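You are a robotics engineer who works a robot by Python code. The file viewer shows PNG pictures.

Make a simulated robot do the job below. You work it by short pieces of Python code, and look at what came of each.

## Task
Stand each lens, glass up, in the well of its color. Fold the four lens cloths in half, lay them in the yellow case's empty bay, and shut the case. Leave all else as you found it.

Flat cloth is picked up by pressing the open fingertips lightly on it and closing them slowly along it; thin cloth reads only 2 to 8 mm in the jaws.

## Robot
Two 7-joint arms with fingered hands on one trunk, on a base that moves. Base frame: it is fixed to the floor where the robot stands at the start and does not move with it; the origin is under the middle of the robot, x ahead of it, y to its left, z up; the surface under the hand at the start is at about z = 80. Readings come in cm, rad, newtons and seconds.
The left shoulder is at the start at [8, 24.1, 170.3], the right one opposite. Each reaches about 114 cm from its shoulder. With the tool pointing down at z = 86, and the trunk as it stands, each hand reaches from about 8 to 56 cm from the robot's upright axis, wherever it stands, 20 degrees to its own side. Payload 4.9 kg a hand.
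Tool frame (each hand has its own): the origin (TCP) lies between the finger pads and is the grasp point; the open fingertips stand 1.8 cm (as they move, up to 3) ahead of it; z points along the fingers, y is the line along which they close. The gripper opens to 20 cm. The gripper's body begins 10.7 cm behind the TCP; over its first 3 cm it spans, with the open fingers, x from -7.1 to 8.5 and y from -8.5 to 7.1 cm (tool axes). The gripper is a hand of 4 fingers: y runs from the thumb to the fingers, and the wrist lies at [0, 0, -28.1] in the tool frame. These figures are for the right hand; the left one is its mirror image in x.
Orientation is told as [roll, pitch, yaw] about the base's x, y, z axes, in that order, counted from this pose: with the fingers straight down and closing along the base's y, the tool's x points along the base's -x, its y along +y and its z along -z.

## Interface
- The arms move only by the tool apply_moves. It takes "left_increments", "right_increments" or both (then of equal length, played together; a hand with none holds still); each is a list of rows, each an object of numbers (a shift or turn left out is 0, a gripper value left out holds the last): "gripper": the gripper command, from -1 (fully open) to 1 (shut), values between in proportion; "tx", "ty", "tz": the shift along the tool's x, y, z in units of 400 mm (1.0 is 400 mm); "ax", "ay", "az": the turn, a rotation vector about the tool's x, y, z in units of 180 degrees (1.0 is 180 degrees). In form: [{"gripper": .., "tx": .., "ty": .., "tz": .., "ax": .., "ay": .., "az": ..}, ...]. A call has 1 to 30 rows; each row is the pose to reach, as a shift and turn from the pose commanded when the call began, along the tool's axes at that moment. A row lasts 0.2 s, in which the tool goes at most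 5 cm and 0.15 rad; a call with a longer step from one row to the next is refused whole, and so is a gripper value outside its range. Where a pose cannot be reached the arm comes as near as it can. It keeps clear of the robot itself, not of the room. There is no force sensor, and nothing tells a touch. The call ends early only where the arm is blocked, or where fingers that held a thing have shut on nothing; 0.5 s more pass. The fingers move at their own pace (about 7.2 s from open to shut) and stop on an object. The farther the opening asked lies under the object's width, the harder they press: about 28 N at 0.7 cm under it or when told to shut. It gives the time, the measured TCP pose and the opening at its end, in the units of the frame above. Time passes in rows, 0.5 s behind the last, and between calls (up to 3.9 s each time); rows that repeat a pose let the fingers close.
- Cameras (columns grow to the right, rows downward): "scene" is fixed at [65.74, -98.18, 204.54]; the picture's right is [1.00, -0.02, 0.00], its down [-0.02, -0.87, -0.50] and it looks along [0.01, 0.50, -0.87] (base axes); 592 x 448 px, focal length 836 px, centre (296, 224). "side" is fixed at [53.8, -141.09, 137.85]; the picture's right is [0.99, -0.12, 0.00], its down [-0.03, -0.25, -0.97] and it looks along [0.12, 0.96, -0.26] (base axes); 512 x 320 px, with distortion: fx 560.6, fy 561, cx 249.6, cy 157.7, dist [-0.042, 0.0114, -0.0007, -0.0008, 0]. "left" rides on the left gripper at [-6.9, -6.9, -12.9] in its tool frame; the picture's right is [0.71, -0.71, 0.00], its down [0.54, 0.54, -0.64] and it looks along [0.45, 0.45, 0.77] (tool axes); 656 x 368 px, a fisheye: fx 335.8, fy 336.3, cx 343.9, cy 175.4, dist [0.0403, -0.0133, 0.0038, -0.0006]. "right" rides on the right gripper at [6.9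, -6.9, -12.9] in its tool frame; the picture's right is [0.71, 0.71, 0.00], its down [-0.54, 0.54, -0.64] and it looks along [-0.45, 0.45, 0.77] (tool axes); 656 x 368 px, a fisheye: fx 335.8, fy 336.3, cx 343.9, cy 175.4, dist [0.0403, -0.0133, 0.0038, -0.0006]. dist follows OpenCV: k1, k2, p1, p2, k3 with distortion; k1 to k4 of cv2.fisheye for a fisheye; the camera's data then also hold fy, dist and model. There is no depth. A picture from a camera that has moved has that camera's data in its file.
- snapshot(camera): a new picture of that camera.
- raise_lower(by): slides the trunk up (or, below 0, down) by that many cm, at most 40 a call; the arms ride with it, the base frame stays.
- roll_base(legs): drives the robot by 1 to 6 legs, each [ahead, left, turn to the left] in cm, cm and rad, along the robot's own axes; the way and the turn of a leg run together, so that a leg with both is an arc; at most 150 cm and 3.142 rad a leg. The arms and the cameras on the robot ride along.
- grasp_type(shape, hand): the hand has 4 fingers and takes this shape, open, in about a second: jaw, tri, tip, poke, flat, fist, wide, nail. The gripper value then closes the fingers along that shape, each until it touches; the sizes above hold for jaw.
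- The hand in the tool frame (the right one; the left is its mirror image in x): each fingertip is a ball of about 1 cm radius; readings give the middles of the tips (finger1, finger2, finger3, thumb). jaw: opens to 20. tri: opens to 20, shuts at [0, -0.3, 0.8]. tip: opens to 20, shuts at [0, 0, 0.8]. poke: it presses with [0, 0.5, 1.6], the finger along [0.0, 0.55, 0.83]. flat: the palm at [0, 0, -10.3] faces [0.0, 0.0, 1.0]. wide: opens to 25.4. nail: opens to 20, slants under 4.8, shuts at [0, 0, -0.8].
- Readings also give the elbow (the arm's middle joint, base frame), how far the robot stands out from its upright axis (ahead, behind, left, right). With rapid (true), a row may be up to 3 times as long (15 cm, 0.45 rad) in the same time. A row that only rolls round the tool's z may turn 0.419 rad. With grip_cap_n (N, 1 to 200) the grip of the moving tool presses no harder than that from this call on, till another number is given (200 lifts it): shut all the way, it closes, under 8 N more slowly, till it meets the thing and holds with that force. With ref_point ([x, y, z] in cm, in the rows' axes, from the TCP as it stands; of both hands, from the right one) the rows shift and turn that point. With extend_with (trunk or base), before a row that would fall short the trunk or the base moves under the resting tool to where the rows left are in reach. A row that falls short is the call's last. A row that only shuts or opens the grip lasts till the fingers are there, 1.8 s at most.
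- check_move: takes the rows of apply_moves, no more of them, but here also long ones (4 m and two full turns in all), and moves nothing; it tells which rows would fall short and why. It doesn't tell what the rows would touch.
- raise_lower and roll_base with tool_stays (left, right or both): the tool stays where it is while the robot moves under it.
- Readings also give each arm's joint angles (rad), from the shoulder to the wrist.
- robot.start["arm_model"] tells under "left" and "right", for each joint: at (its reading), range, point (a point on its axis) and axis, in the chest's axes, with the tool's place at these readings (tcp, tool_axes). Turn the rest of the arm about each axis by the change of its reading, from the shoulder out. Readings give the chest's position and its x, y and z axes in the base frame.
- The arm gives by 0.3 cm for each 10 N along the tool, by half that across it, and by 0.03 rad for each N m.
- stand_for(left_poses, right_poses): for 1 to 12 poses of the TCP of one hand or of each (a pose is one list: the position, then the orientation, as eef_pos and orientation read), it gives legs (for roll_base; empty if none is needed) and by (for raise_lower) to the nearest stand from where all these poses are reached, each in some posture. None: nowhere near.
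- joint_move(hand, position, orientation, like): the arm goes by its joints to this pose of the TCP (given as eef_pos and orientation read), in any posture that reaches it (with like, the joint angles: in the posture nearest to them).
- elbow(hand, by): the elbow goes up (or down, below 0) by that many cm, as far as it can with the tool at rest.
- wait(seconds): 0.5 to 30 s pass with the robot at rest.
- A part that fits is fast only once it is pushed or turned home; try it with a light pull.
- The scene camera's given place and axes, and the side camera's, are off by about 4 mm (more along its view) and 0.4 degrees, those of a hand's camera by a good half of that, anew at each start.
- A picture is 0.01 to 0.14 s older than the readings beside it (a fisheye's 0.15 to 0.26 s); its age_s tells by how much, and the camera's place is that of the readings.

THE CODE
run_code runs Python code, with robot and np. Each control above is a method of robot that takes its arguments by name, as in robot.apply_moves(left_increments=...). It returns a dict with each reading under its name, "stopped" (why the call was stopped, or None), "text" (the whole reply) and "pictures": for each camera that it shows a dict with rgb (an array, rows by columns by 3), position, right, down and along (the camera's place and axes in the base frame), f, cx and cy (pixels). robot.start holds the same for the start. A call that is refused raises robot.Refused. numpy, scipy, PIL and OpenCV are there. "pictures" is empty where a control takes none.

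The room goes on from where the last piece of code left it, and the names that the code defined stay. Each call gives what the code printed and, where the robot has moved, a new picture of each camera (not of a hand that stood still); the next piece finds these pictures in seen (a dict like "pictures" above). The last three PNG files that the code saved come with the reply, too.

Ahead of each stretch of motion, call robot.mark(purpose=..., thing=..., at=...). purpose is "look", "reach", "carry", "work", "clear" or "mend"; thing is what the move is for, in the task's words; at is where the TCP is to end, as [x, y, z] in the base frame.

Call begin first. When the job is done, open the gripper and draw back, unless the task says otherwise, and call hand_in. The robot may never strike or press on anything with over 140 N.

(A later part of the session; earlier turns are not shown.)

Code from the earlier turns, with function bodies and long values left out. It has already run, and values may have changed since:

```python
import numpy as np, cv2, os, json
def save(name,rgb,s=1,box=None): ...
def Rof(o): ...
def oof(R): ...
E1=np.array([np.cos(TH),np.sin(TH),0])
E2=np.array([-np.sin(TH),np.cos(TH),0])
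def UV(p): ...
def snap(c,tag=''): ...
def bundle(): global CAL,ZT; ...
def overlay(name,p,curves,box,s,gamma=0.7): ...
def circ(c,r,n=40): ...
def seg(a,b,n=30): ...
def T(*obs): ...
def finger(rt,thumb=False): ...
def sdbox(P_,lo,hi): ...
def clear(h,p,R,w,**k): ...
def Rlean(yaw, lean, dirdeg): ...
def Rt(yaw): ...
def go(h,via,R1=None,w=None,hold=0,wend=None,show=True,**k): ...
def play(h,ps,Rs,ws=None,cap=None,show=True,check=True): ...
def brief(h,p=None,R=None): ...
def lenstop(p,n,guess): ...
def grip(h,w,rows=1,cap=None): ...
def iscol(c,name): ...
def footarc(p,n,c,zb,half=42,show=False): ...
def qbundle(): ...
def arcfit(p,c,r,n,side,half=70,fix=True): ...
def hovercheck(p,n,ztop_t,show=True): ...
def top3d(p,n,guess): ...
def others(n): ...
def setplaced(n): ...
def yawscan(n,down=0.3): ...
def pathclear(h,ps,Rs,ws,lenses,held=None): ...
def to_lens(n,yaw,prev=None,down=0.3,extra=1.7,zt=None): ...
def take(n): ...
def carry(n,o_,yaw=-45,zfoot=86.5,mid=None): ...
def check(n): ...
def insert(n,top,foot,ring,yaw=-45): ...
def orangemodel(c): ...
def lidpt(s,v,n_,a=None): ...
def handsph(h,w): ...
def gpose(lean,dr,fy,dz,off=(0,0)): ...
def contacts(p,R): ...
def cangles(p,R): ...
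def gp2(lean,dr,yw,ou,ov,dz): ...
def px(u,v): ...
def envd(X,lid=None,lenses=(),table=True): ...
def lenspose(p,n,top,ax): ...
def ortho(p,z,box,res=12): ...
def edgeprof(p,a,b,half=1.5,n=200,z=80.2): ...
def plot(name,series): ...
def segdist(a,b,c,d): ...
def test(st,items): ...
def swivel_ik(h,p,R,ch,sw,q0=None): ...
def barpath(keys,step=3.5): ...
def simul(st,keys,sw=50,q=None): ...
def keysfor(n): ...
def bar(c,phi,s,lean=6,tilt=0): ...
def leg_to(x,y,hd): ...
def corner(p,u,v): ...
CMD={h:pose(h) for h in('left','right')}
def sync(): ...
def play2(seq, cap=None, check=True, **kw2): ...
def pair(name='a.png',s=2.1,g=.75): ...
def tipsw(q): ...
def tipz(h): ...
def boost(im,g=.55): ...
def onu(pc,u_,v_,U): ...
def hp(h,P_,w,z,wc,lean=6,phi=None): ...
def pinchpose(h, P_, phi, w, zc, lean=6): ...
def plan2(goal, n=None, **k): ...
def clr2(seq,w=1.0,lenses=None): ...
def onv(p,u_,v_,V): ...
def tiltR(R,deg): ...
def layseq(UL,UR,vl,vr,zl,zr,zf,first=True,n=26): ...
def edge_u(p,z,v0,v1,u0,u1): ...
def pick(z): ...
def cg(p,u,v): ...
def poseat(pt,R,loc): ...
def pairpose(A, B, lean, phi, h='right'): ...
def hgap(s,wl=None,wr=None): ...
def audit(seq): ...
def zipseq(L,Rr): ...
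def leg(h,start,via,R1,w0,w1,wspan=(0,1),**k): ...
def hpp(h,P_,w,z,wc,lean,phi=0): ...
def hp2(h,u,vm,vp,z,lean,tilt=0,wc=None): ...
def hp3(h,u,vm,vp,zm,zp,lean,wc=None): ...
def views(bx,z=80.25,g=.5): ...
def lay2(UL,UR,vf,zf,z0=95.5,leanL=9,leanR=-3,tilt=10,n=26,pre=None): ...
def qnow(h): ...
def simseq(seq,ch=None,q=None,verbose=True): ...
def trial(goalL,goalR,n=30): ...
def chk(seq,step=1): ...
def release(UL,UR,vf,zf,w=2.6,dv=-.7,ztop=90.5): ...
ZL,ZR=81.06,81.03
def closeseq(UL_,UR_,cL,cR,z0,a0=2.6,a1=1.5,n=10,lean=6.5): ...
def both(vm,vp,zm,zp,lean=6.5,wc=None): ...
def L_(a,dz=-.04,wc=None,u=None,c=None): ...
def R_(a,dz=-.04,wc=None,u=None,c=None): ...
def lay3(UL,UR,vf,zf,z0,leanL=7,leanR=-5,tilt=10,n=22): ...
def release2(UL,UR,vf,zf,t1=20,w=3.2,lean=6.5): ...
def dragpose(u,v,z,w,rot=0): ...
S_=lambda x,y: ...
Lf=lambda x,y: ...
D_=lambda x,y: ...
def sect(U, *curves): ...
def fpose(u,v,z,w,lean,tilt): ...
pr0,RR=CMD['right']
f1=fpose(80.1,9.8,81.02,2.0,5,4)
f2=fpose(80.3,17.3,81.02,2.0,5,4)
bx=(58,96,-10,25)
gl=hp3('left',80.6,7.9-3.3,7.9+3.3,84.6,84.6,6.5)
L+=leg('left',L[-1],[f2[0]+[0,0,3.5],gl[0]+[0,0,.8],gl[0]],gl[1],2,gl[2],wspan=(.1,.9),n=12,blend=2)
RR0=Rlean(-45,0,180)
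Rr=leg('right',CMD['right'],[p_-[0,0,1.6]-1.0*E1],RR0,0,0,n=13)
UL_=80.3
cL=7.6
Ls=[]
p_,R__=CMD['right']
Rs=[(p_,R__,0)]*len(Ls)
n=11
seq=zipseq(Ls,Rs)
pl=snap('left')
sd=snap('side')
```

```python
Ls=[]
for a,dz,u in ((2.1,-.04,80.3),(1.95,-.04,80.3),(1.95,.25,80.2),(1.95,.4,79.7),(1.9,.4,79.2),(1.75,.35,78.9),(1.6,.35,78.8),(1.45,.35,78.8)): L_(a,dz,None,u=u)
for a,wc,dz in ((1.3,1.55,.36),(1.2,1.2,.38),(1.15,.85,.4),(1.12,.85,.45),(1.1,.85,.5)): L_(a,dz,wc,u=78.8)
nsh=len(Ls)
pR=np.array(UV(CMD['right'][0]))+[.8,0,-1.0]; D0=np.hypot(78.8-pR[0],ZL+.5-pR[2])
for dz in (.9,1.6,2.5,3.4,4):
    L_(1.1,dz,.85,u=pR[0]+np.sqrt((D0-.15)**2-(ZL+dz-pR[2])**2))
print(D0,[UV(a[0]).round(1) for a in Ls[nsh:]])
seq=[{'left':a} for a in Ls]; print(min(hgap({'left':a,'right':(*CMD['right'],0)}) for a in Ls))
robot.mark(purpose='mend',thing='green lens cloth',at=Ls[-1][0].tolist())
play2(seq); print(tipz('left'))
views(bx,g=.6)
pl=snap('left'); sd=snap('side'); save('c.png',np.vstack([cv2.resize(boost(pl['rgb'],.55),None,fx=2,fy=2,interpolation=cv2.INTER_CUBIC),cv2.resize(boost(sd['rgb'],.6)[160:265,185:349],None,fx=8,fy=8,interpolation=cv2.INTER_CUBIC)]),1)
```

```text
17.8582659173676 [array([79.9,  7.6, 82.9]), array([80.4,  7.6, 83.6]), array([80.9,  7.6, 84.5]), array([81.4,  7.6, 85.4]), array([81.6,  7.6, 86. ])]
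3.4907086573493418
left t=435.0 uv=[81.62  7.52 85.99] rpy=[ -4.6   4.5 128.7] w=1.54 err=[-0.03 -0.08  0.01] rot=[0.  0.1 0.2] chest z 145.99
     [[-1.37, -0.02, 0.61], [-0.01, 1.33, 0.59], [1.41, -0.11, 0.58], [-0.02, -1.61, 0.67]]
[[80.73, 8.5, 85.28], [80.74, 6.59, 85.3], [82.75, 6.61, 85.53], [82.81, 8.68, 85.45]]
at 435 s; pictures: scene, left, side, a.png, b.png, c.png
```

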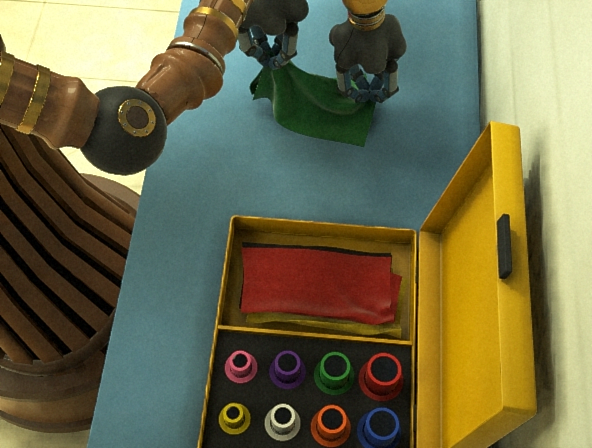

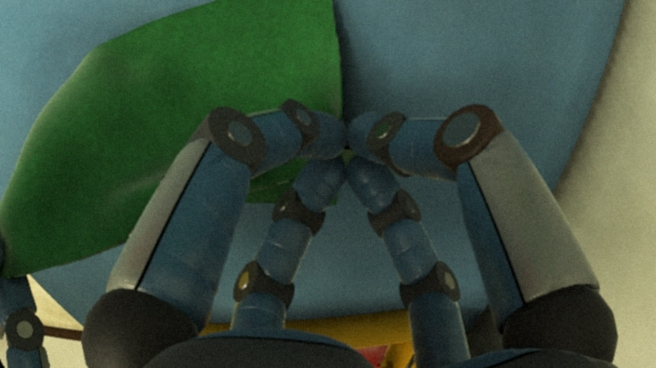

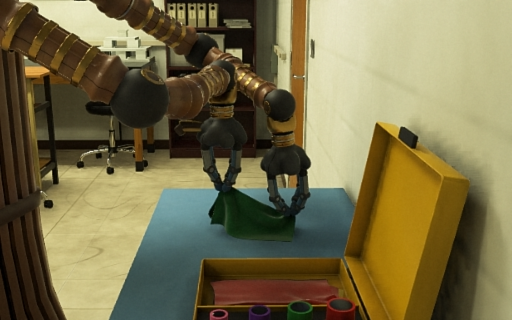

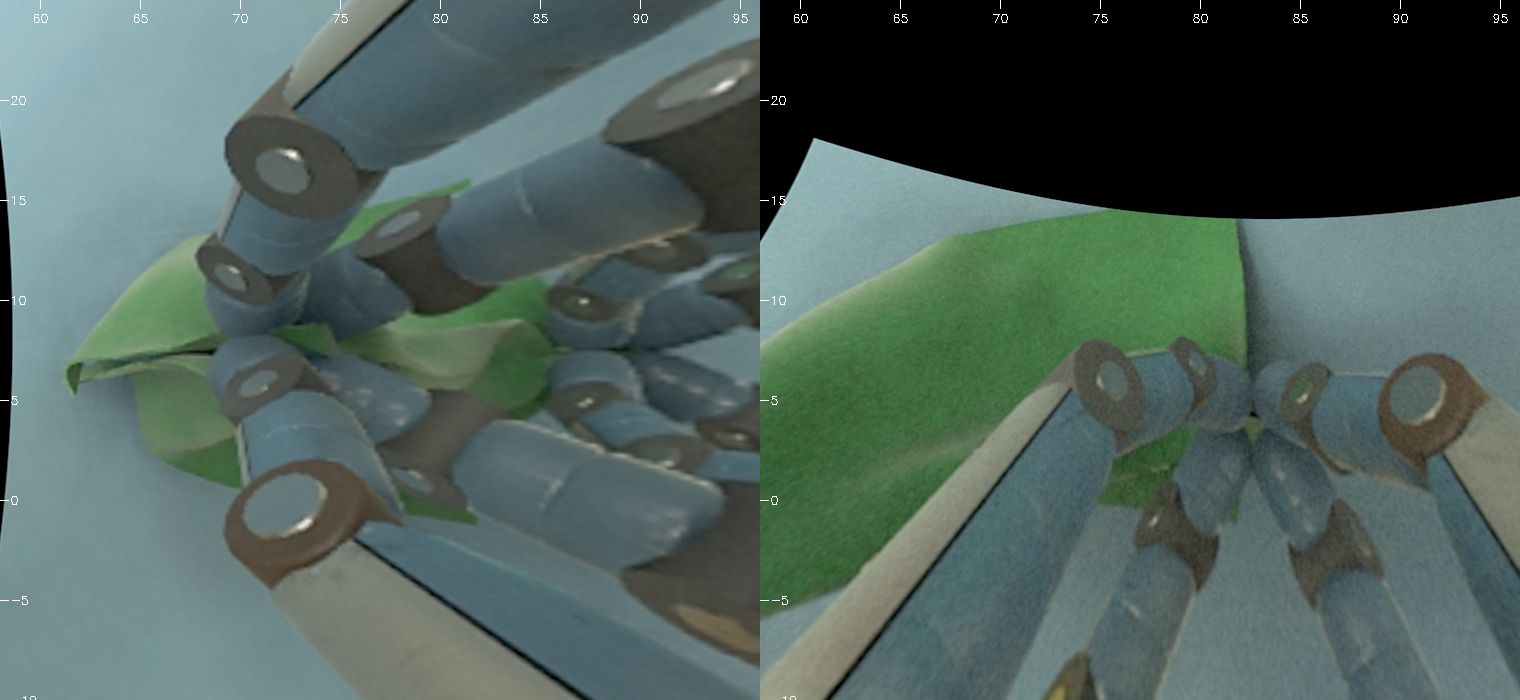

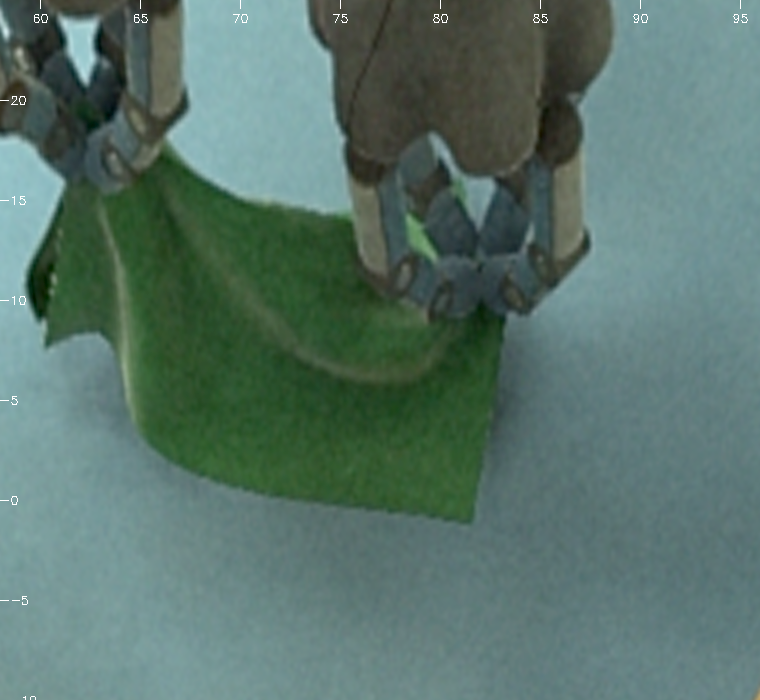

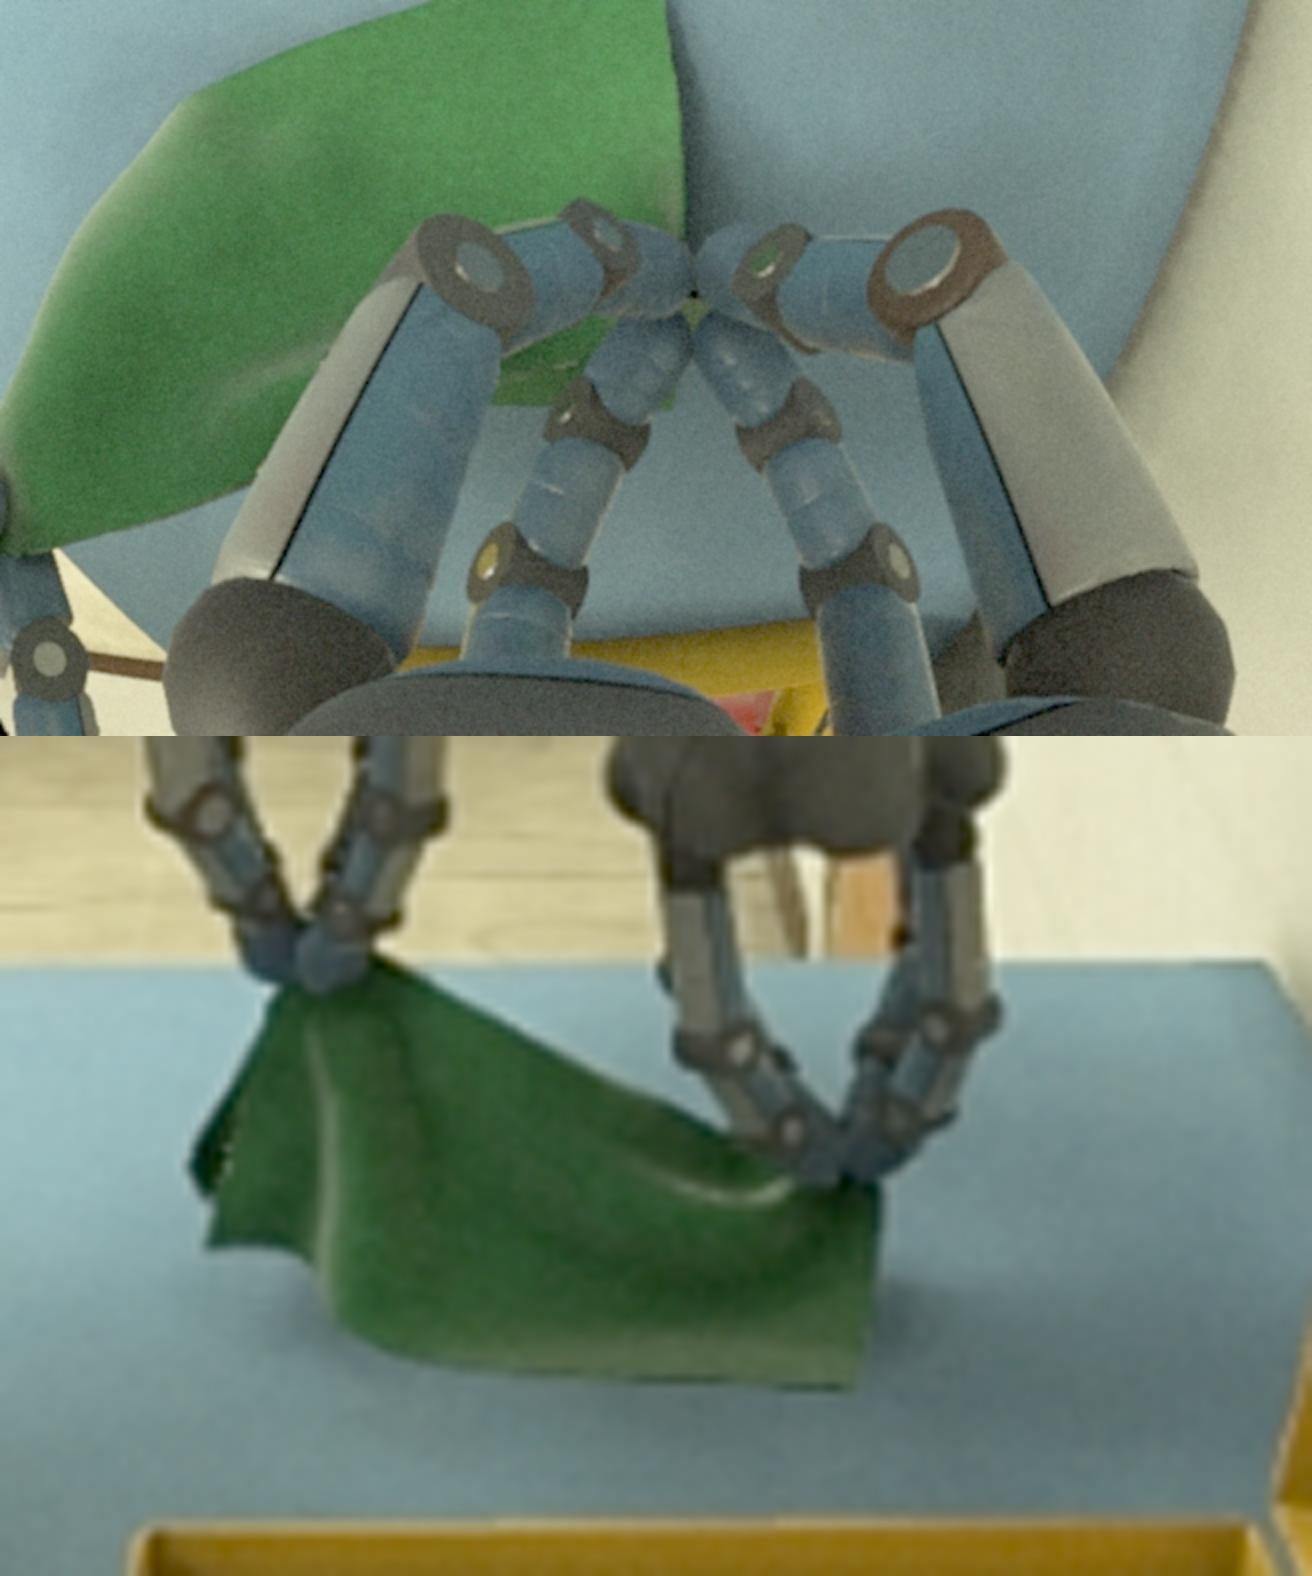

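```python
pr=snap('right'); ps=snap('scene')
save('a.png',boost(pr['rgb'],.5),9,(285,165,405,275))
save('b.png',boost(pl['rgb'],.45),9,(285,100,405,210))
save('c.png',boost(ps['rgb'],.5),12,(320,55,410,135))
```

```text
at 435 s; pictures: a.png, b.png, c.png
```

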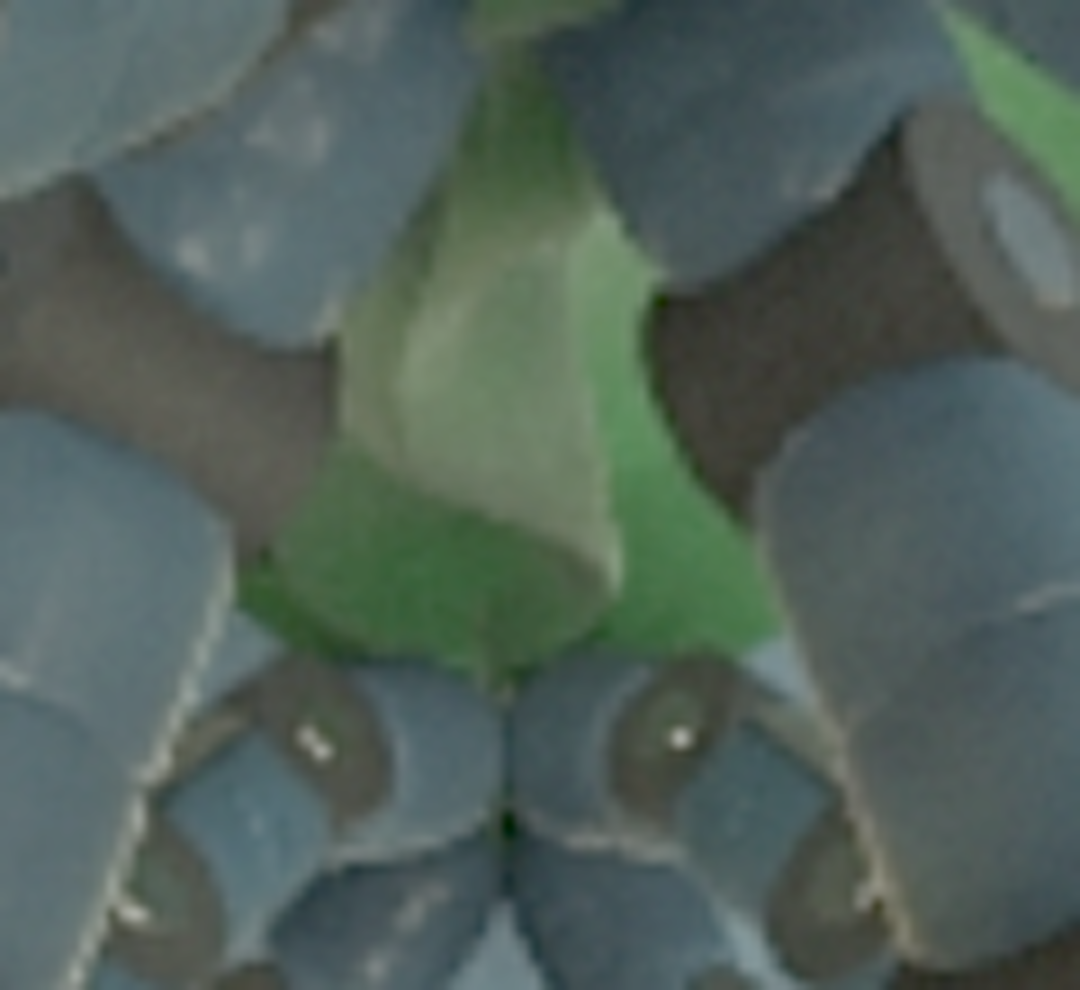

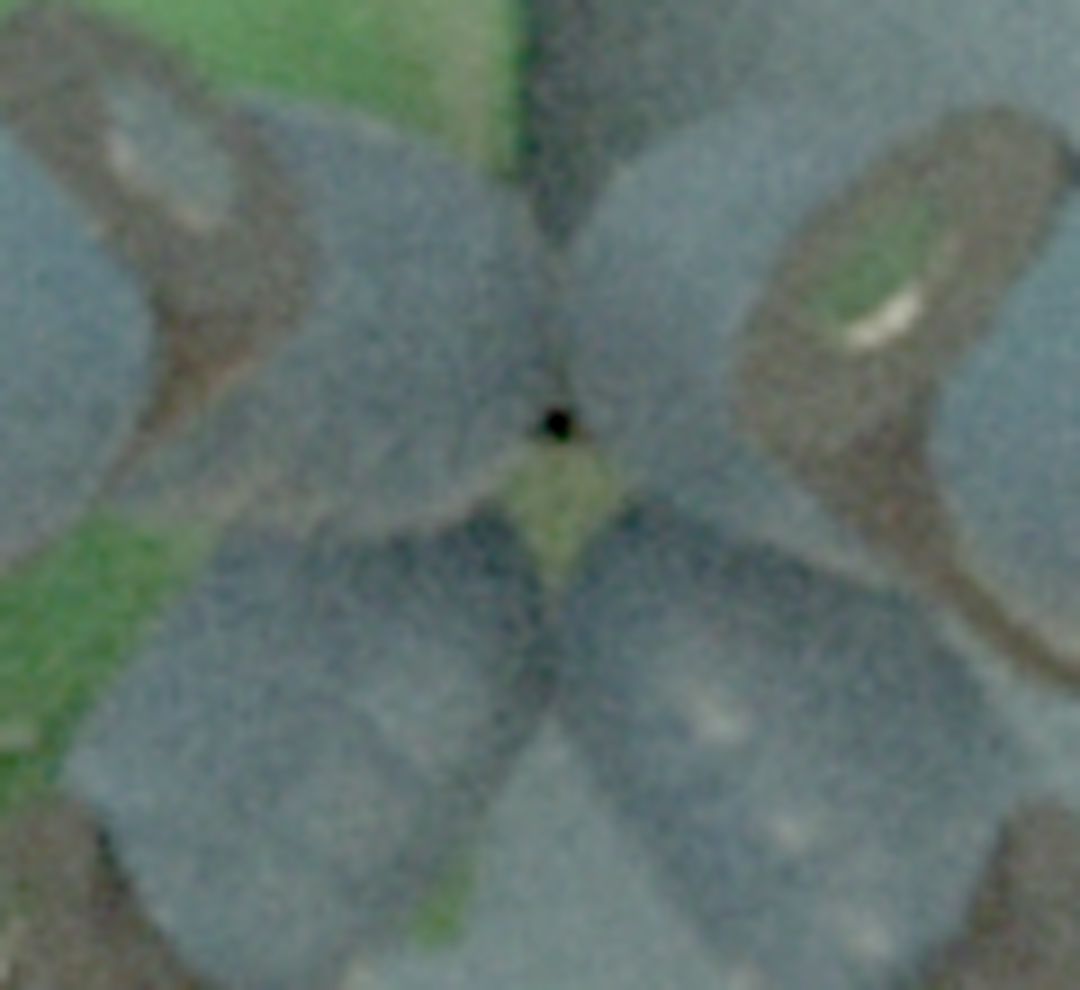

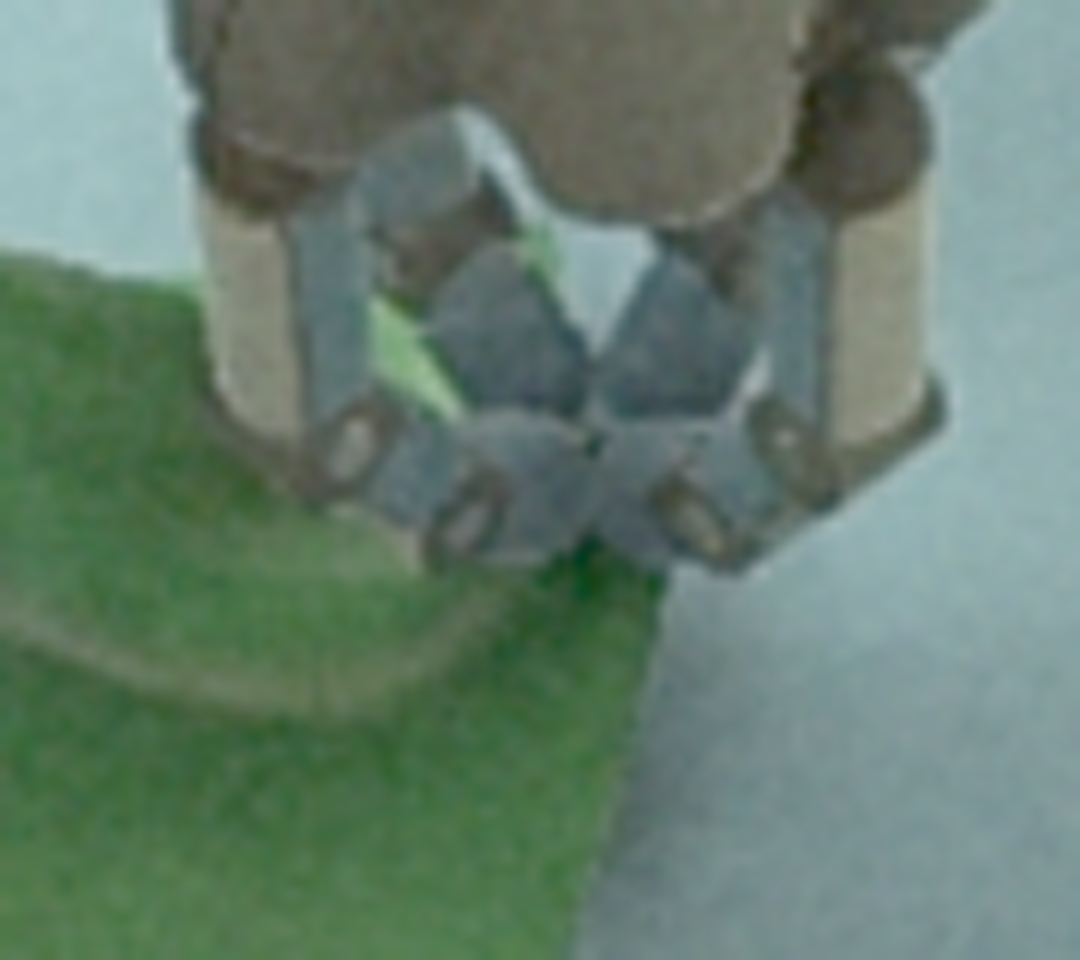

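```python
Ls=[]
for f in (.25,.55,.85,1): L_(1.1,4-1.5*f,.85,u=80.65+1.25*f)
for a in (1.3,1.55,1.8,2.0,2.1): L_(a,2.5,None,u=81.9)
seq=[{'left':a} for a in Ls]
robot.mark(purpose='mend',thing='green lens cloth',at=Ls[-1][0].tolist())
play2(seq); print(tipz('left'))
views(bx,g=.6)
pl=snap('left'); sd=snap('side'); save('c.png',np.vstack([cv2.resize(boost(pl['rgb'],.55),None,fx=2,fy=2,interpolation=cv2.INTER_CUBIC),cv2.resize(boost(sd['rgb'],.6)[160:265,185:349],None,fx=8,fy=8,interpolation=cv2.INTER_CUBIC)]),1)
```

```text
left t=437.9 uv=[83.86  7.6  84.62] rpy=[ -4.6   4.5 128.7] w=3.94 err=[-0.03 -0.    0.03] rot=[0.  0.1 0.2] chest z 145.99
     [[-2.9, -0.02, 0.78], [0.01, 2.96, 0.9], [2.93, 0.02, 0.78], [0.02, -2.92, 0.75]]
[[81.92, 9.66, 83.62], [81.9, 5.49, 83.49], [86.0, 5.52, 84.07], [86.01, 9.66, 84.11]]
at 438 s; pictures: scene, left, side, a.png, b.png, c.png
```

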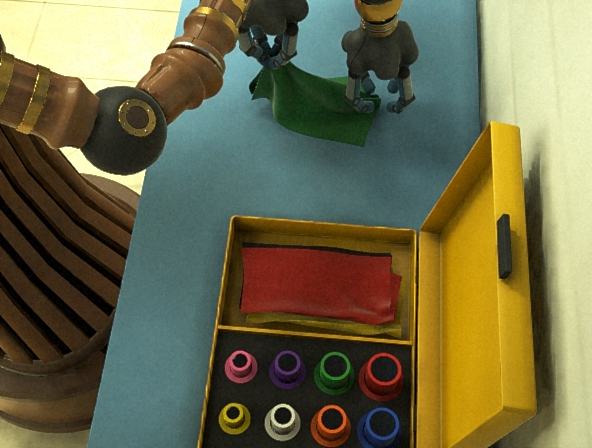

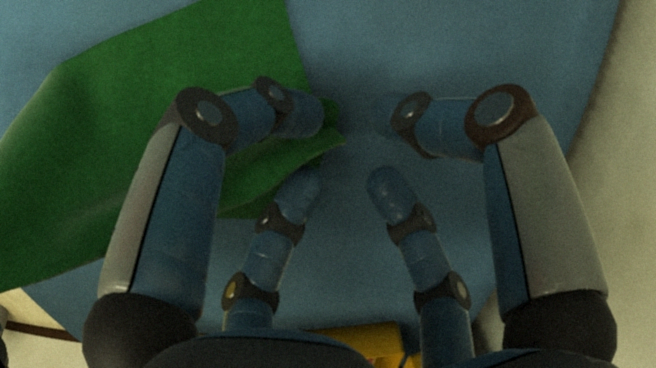

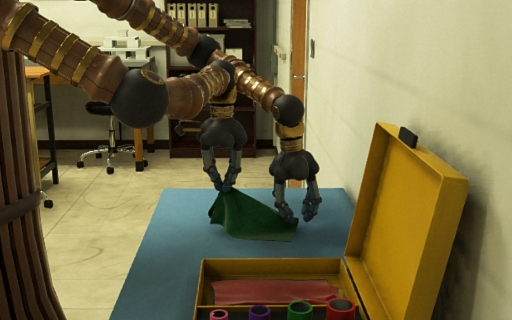

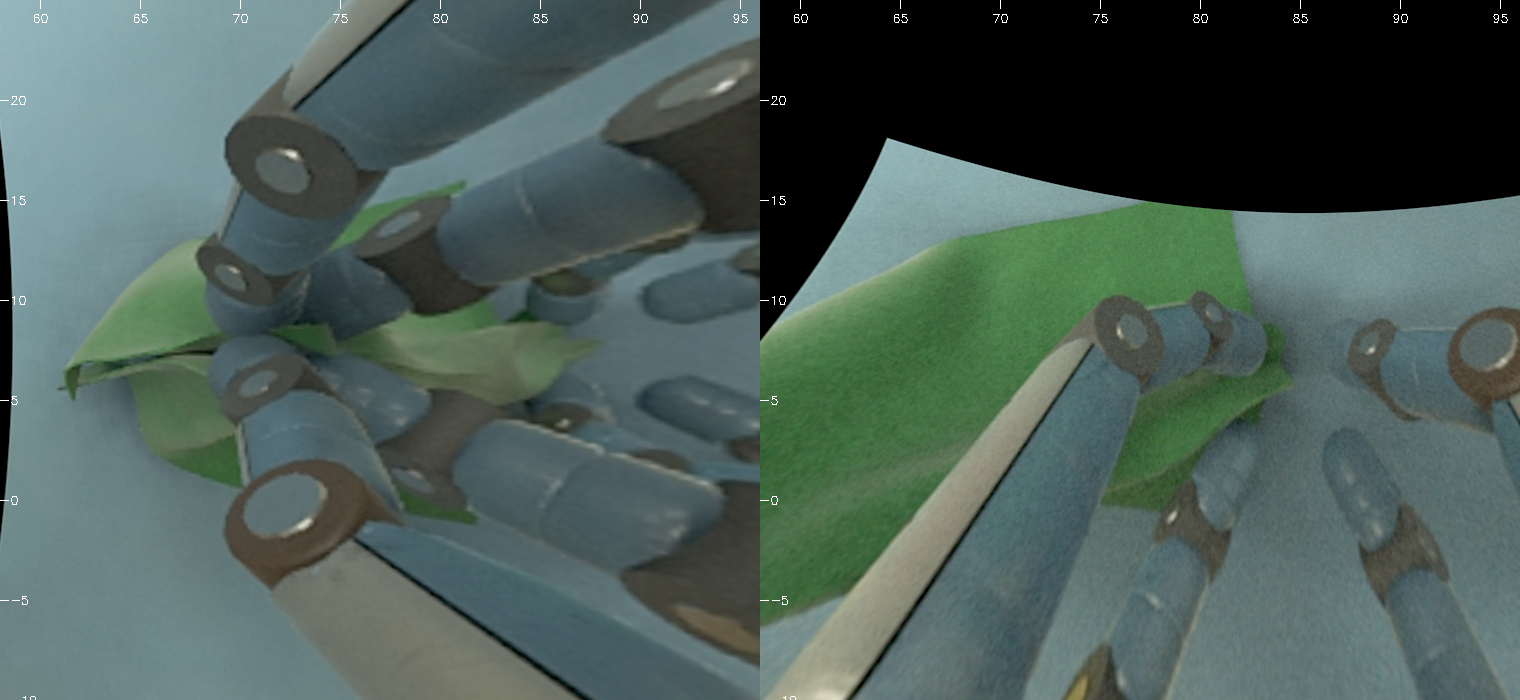

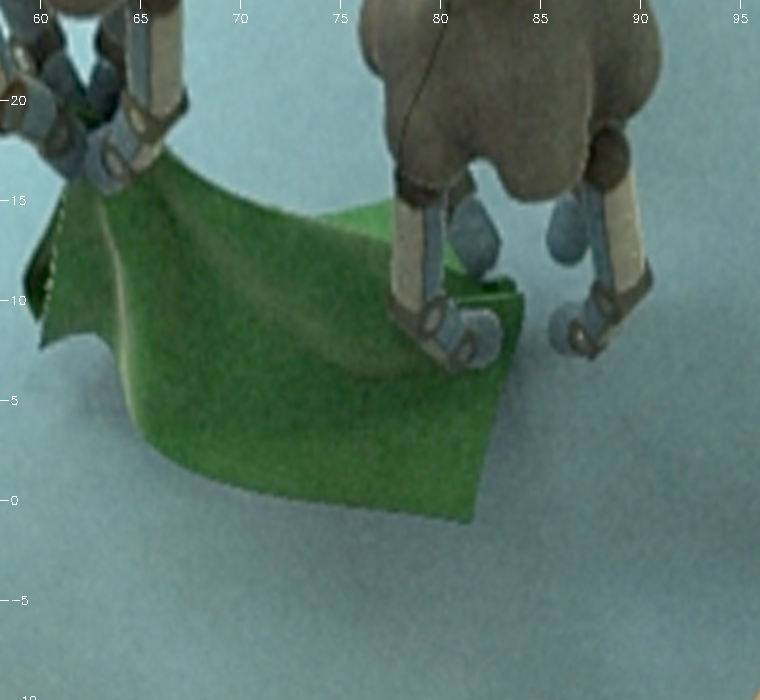

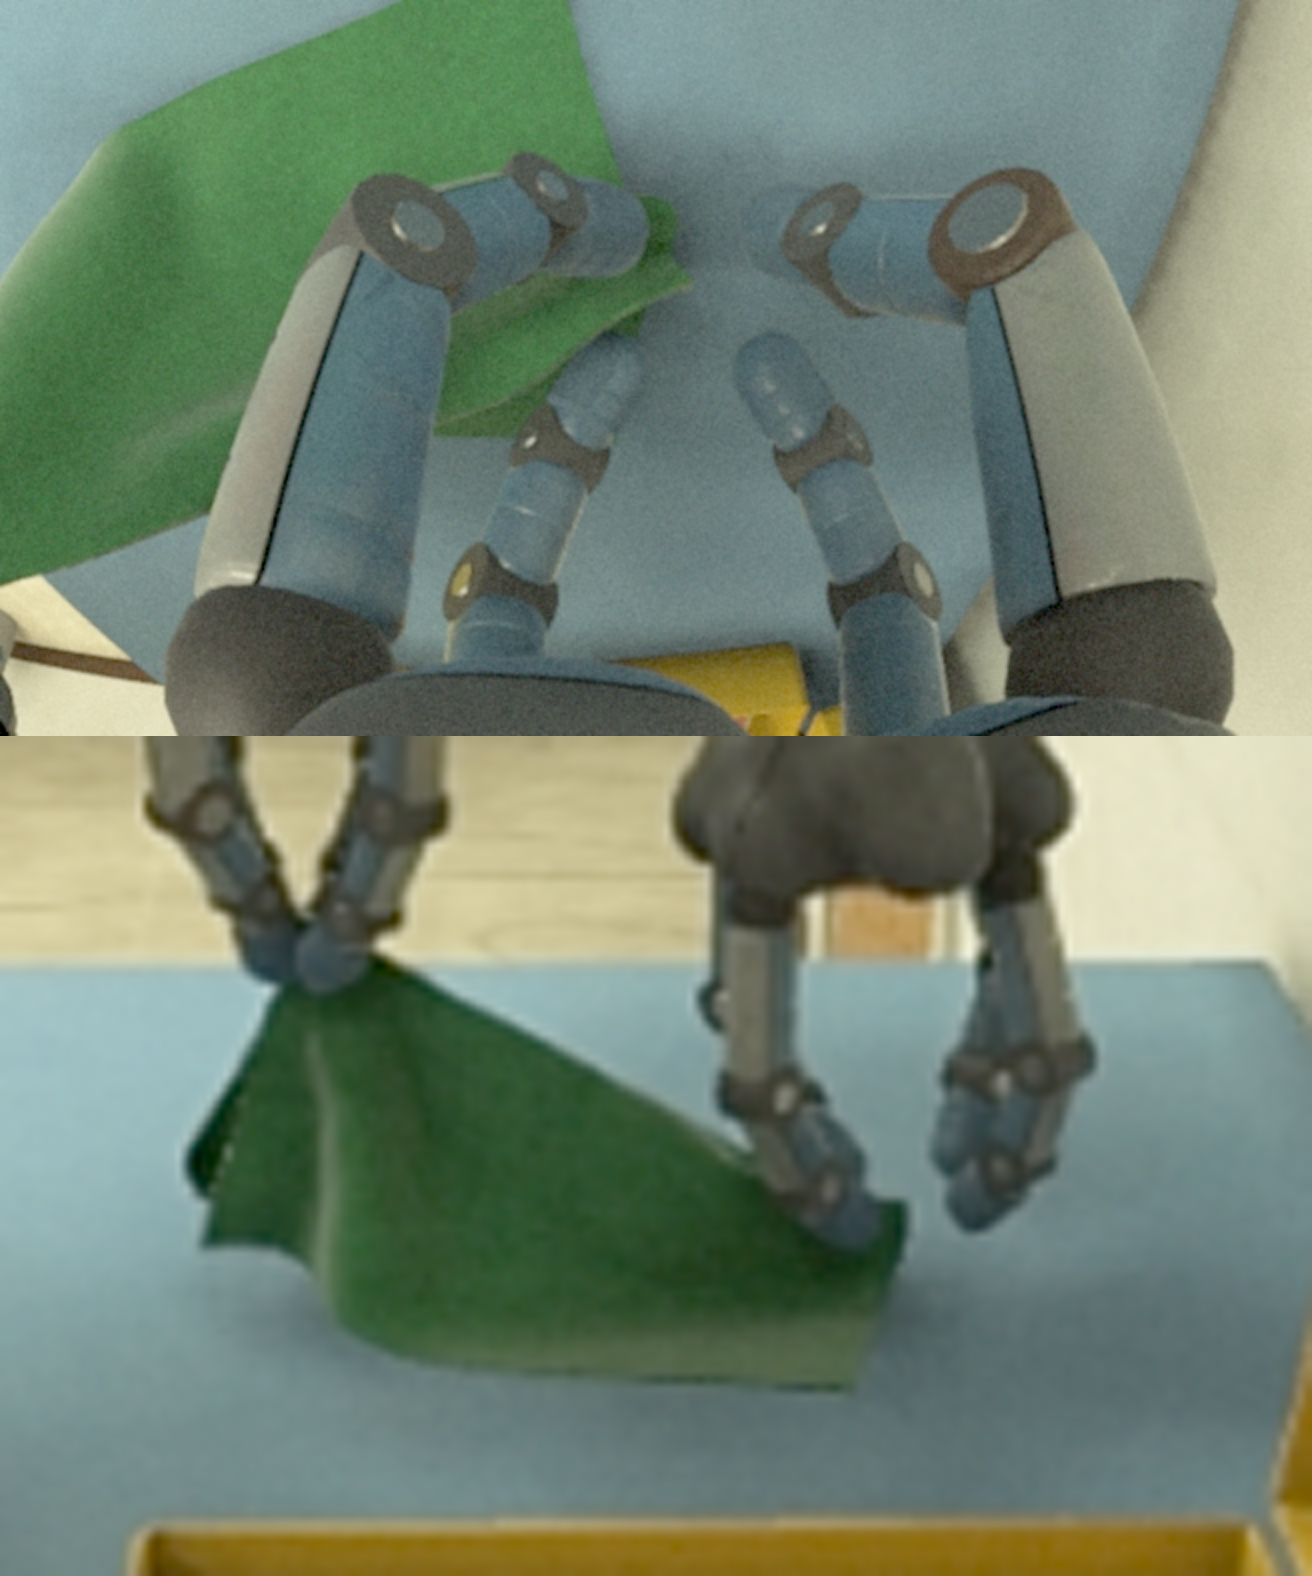

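```python
import inspect
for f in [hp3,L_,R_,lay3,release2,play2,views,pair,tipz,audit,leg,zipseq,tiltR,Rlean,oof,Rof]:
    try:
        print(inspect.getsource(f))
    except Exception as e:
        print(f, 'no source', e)
print({h:(np.round(UV(CMD[h][0]),2),CMD[h][2]) for h in CMD})
```

```text
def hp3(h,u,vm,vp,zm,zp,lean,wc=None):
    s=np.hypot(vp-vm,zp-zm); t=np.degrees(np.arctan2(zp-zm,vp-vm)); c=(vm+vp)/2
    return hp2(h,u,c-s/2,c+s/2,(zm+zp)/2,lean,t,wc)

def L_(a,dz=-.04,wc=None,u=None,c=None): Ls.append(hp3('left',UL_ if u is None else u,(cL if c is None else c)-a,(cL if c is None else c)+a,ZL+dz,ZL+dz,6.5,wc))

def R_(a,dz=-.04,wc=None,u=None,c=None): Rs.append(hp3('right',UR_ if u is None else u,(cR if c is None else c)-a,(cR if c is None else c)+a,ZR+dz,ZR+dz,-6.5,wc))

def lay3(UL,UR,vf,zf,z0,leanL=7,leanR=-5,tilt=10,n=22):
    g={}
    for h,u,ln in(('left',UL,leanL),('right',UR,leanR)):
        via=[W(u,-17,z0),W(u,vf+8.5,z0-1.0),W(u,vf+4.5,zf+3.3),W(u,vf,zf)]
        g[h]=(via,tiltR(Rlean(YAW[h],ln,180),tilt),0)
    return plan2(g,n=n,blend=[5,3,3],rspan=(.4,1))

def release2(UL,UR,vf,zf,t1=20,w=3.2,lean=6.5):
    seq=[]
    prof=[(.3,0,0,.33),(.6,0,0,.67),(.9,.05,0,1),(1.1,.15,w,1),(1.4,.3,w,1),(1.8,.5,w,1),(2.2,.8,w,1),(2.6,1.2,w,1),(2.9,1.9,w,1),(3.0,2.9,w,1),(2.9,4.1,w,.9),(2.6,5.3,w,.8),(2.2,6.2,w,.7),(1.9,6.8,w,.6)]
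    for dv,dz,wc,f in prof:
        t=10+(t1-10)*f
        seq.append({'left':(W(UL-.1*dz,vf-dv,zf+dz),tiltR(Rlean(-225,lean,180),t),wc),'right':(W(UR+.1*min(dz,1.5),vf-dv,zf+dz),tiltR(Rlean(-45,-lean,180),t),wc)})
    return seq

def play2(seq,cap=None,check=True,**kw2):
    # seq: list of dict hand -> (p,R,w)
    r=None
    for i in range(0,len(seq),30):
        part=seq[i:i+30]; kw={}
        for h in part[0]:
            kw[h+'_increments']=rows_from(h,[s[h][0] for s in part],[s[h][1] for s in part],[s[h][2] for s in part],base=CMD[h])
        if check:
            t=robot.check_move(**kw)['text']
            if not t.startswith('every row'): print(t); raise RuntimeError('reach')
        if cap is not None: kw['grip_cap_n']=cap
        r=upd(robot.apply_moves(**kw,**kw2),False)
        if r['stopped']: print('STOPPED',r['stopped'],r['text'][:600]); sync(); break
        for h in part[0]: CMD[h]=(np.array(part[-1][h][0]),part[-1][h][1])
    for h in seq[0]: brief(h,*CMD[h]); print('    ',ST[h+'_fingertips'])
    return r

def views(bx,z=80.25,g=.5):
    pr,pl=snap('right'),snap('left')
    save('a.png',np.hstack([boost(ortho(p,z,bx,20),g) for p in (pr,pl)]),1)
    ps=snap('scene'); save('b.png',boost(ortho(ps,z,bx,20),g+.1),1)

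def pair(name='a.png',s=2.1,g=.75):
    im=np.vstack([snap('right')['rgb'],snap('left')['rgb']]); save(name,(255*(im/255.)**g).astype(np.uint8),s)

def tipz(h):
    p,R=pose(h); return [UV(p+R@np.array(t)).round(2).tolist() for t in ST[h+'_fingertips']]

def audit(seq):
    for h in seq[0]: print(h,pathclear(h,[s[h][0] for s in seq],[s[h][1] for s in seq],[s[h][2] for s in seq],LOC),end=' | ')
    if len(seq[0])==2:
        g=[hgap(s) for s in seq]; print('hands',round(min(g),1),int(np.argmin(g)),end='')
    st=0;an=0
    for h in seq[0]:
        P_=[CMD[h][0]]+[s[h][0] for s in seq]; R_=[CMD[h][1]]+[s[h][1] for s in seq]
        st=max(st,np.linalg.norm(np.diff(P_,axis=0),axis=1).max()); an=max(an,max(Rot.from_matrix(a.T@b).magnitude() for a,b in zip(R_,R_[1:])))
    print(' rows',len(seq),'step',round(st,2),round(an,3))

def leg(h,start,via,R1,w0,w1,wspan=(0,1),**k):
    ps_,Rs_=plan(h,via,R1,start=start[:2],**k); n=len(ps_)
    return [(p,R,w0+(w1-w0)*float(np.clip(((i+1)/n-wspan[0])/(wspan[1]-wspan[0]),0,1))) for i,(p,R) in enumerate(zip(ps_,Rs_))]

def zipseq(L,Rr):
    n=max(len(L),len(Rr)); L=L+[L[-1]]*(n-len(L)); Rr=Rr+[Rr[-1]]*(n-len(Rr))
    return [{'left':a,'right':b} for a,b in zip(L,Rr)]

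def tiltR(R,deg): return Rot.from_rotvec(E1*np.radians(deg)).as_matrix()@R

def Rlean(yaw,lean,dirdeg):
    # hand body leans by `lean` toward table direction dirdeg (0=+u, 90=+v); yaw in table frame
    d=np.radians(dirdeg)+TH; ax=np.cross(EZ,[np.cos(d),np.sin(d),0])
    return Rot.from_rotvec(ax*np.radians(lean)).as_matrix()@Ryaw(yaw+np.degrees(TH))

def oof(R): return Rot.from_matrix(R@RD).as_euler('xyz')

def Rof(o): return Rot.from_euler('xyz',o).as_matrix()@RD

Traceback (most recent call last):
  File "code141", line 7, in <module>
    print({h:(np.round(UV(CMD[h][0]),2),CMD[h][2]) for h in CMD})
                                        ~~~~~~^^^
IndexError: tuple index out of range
at 438 s; pictures: none, as the robot has not moved
```

```python
print({h:(np.round(UV(CMD[h][0]),2)) for h in CMD})
print(tipz('left'),tipz('right'))
pair('a.png')
save('b.png',snap('scene')['rgb'],2)
save('c.png',snap('side')['rgb'],2.4)
```

```text
{'left': array([83.9 ,  7.6 , 84.59]), 'right': array([63.62,  7.86, 93.15])}
[[81.92, 9.66, 83.62], [81.9, 5.49, 83.49], [86.0, 5.52, 84.07], [86.01, 9.66, 84.11]] [[63.03, 8.87, 92.13], [64.39, 8.74, 91.96], [64.5, 6.68, 92.14], [62.93, 7.17, 92.23]]
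at 438 s; pictures: a.png, b.png, c.png
```

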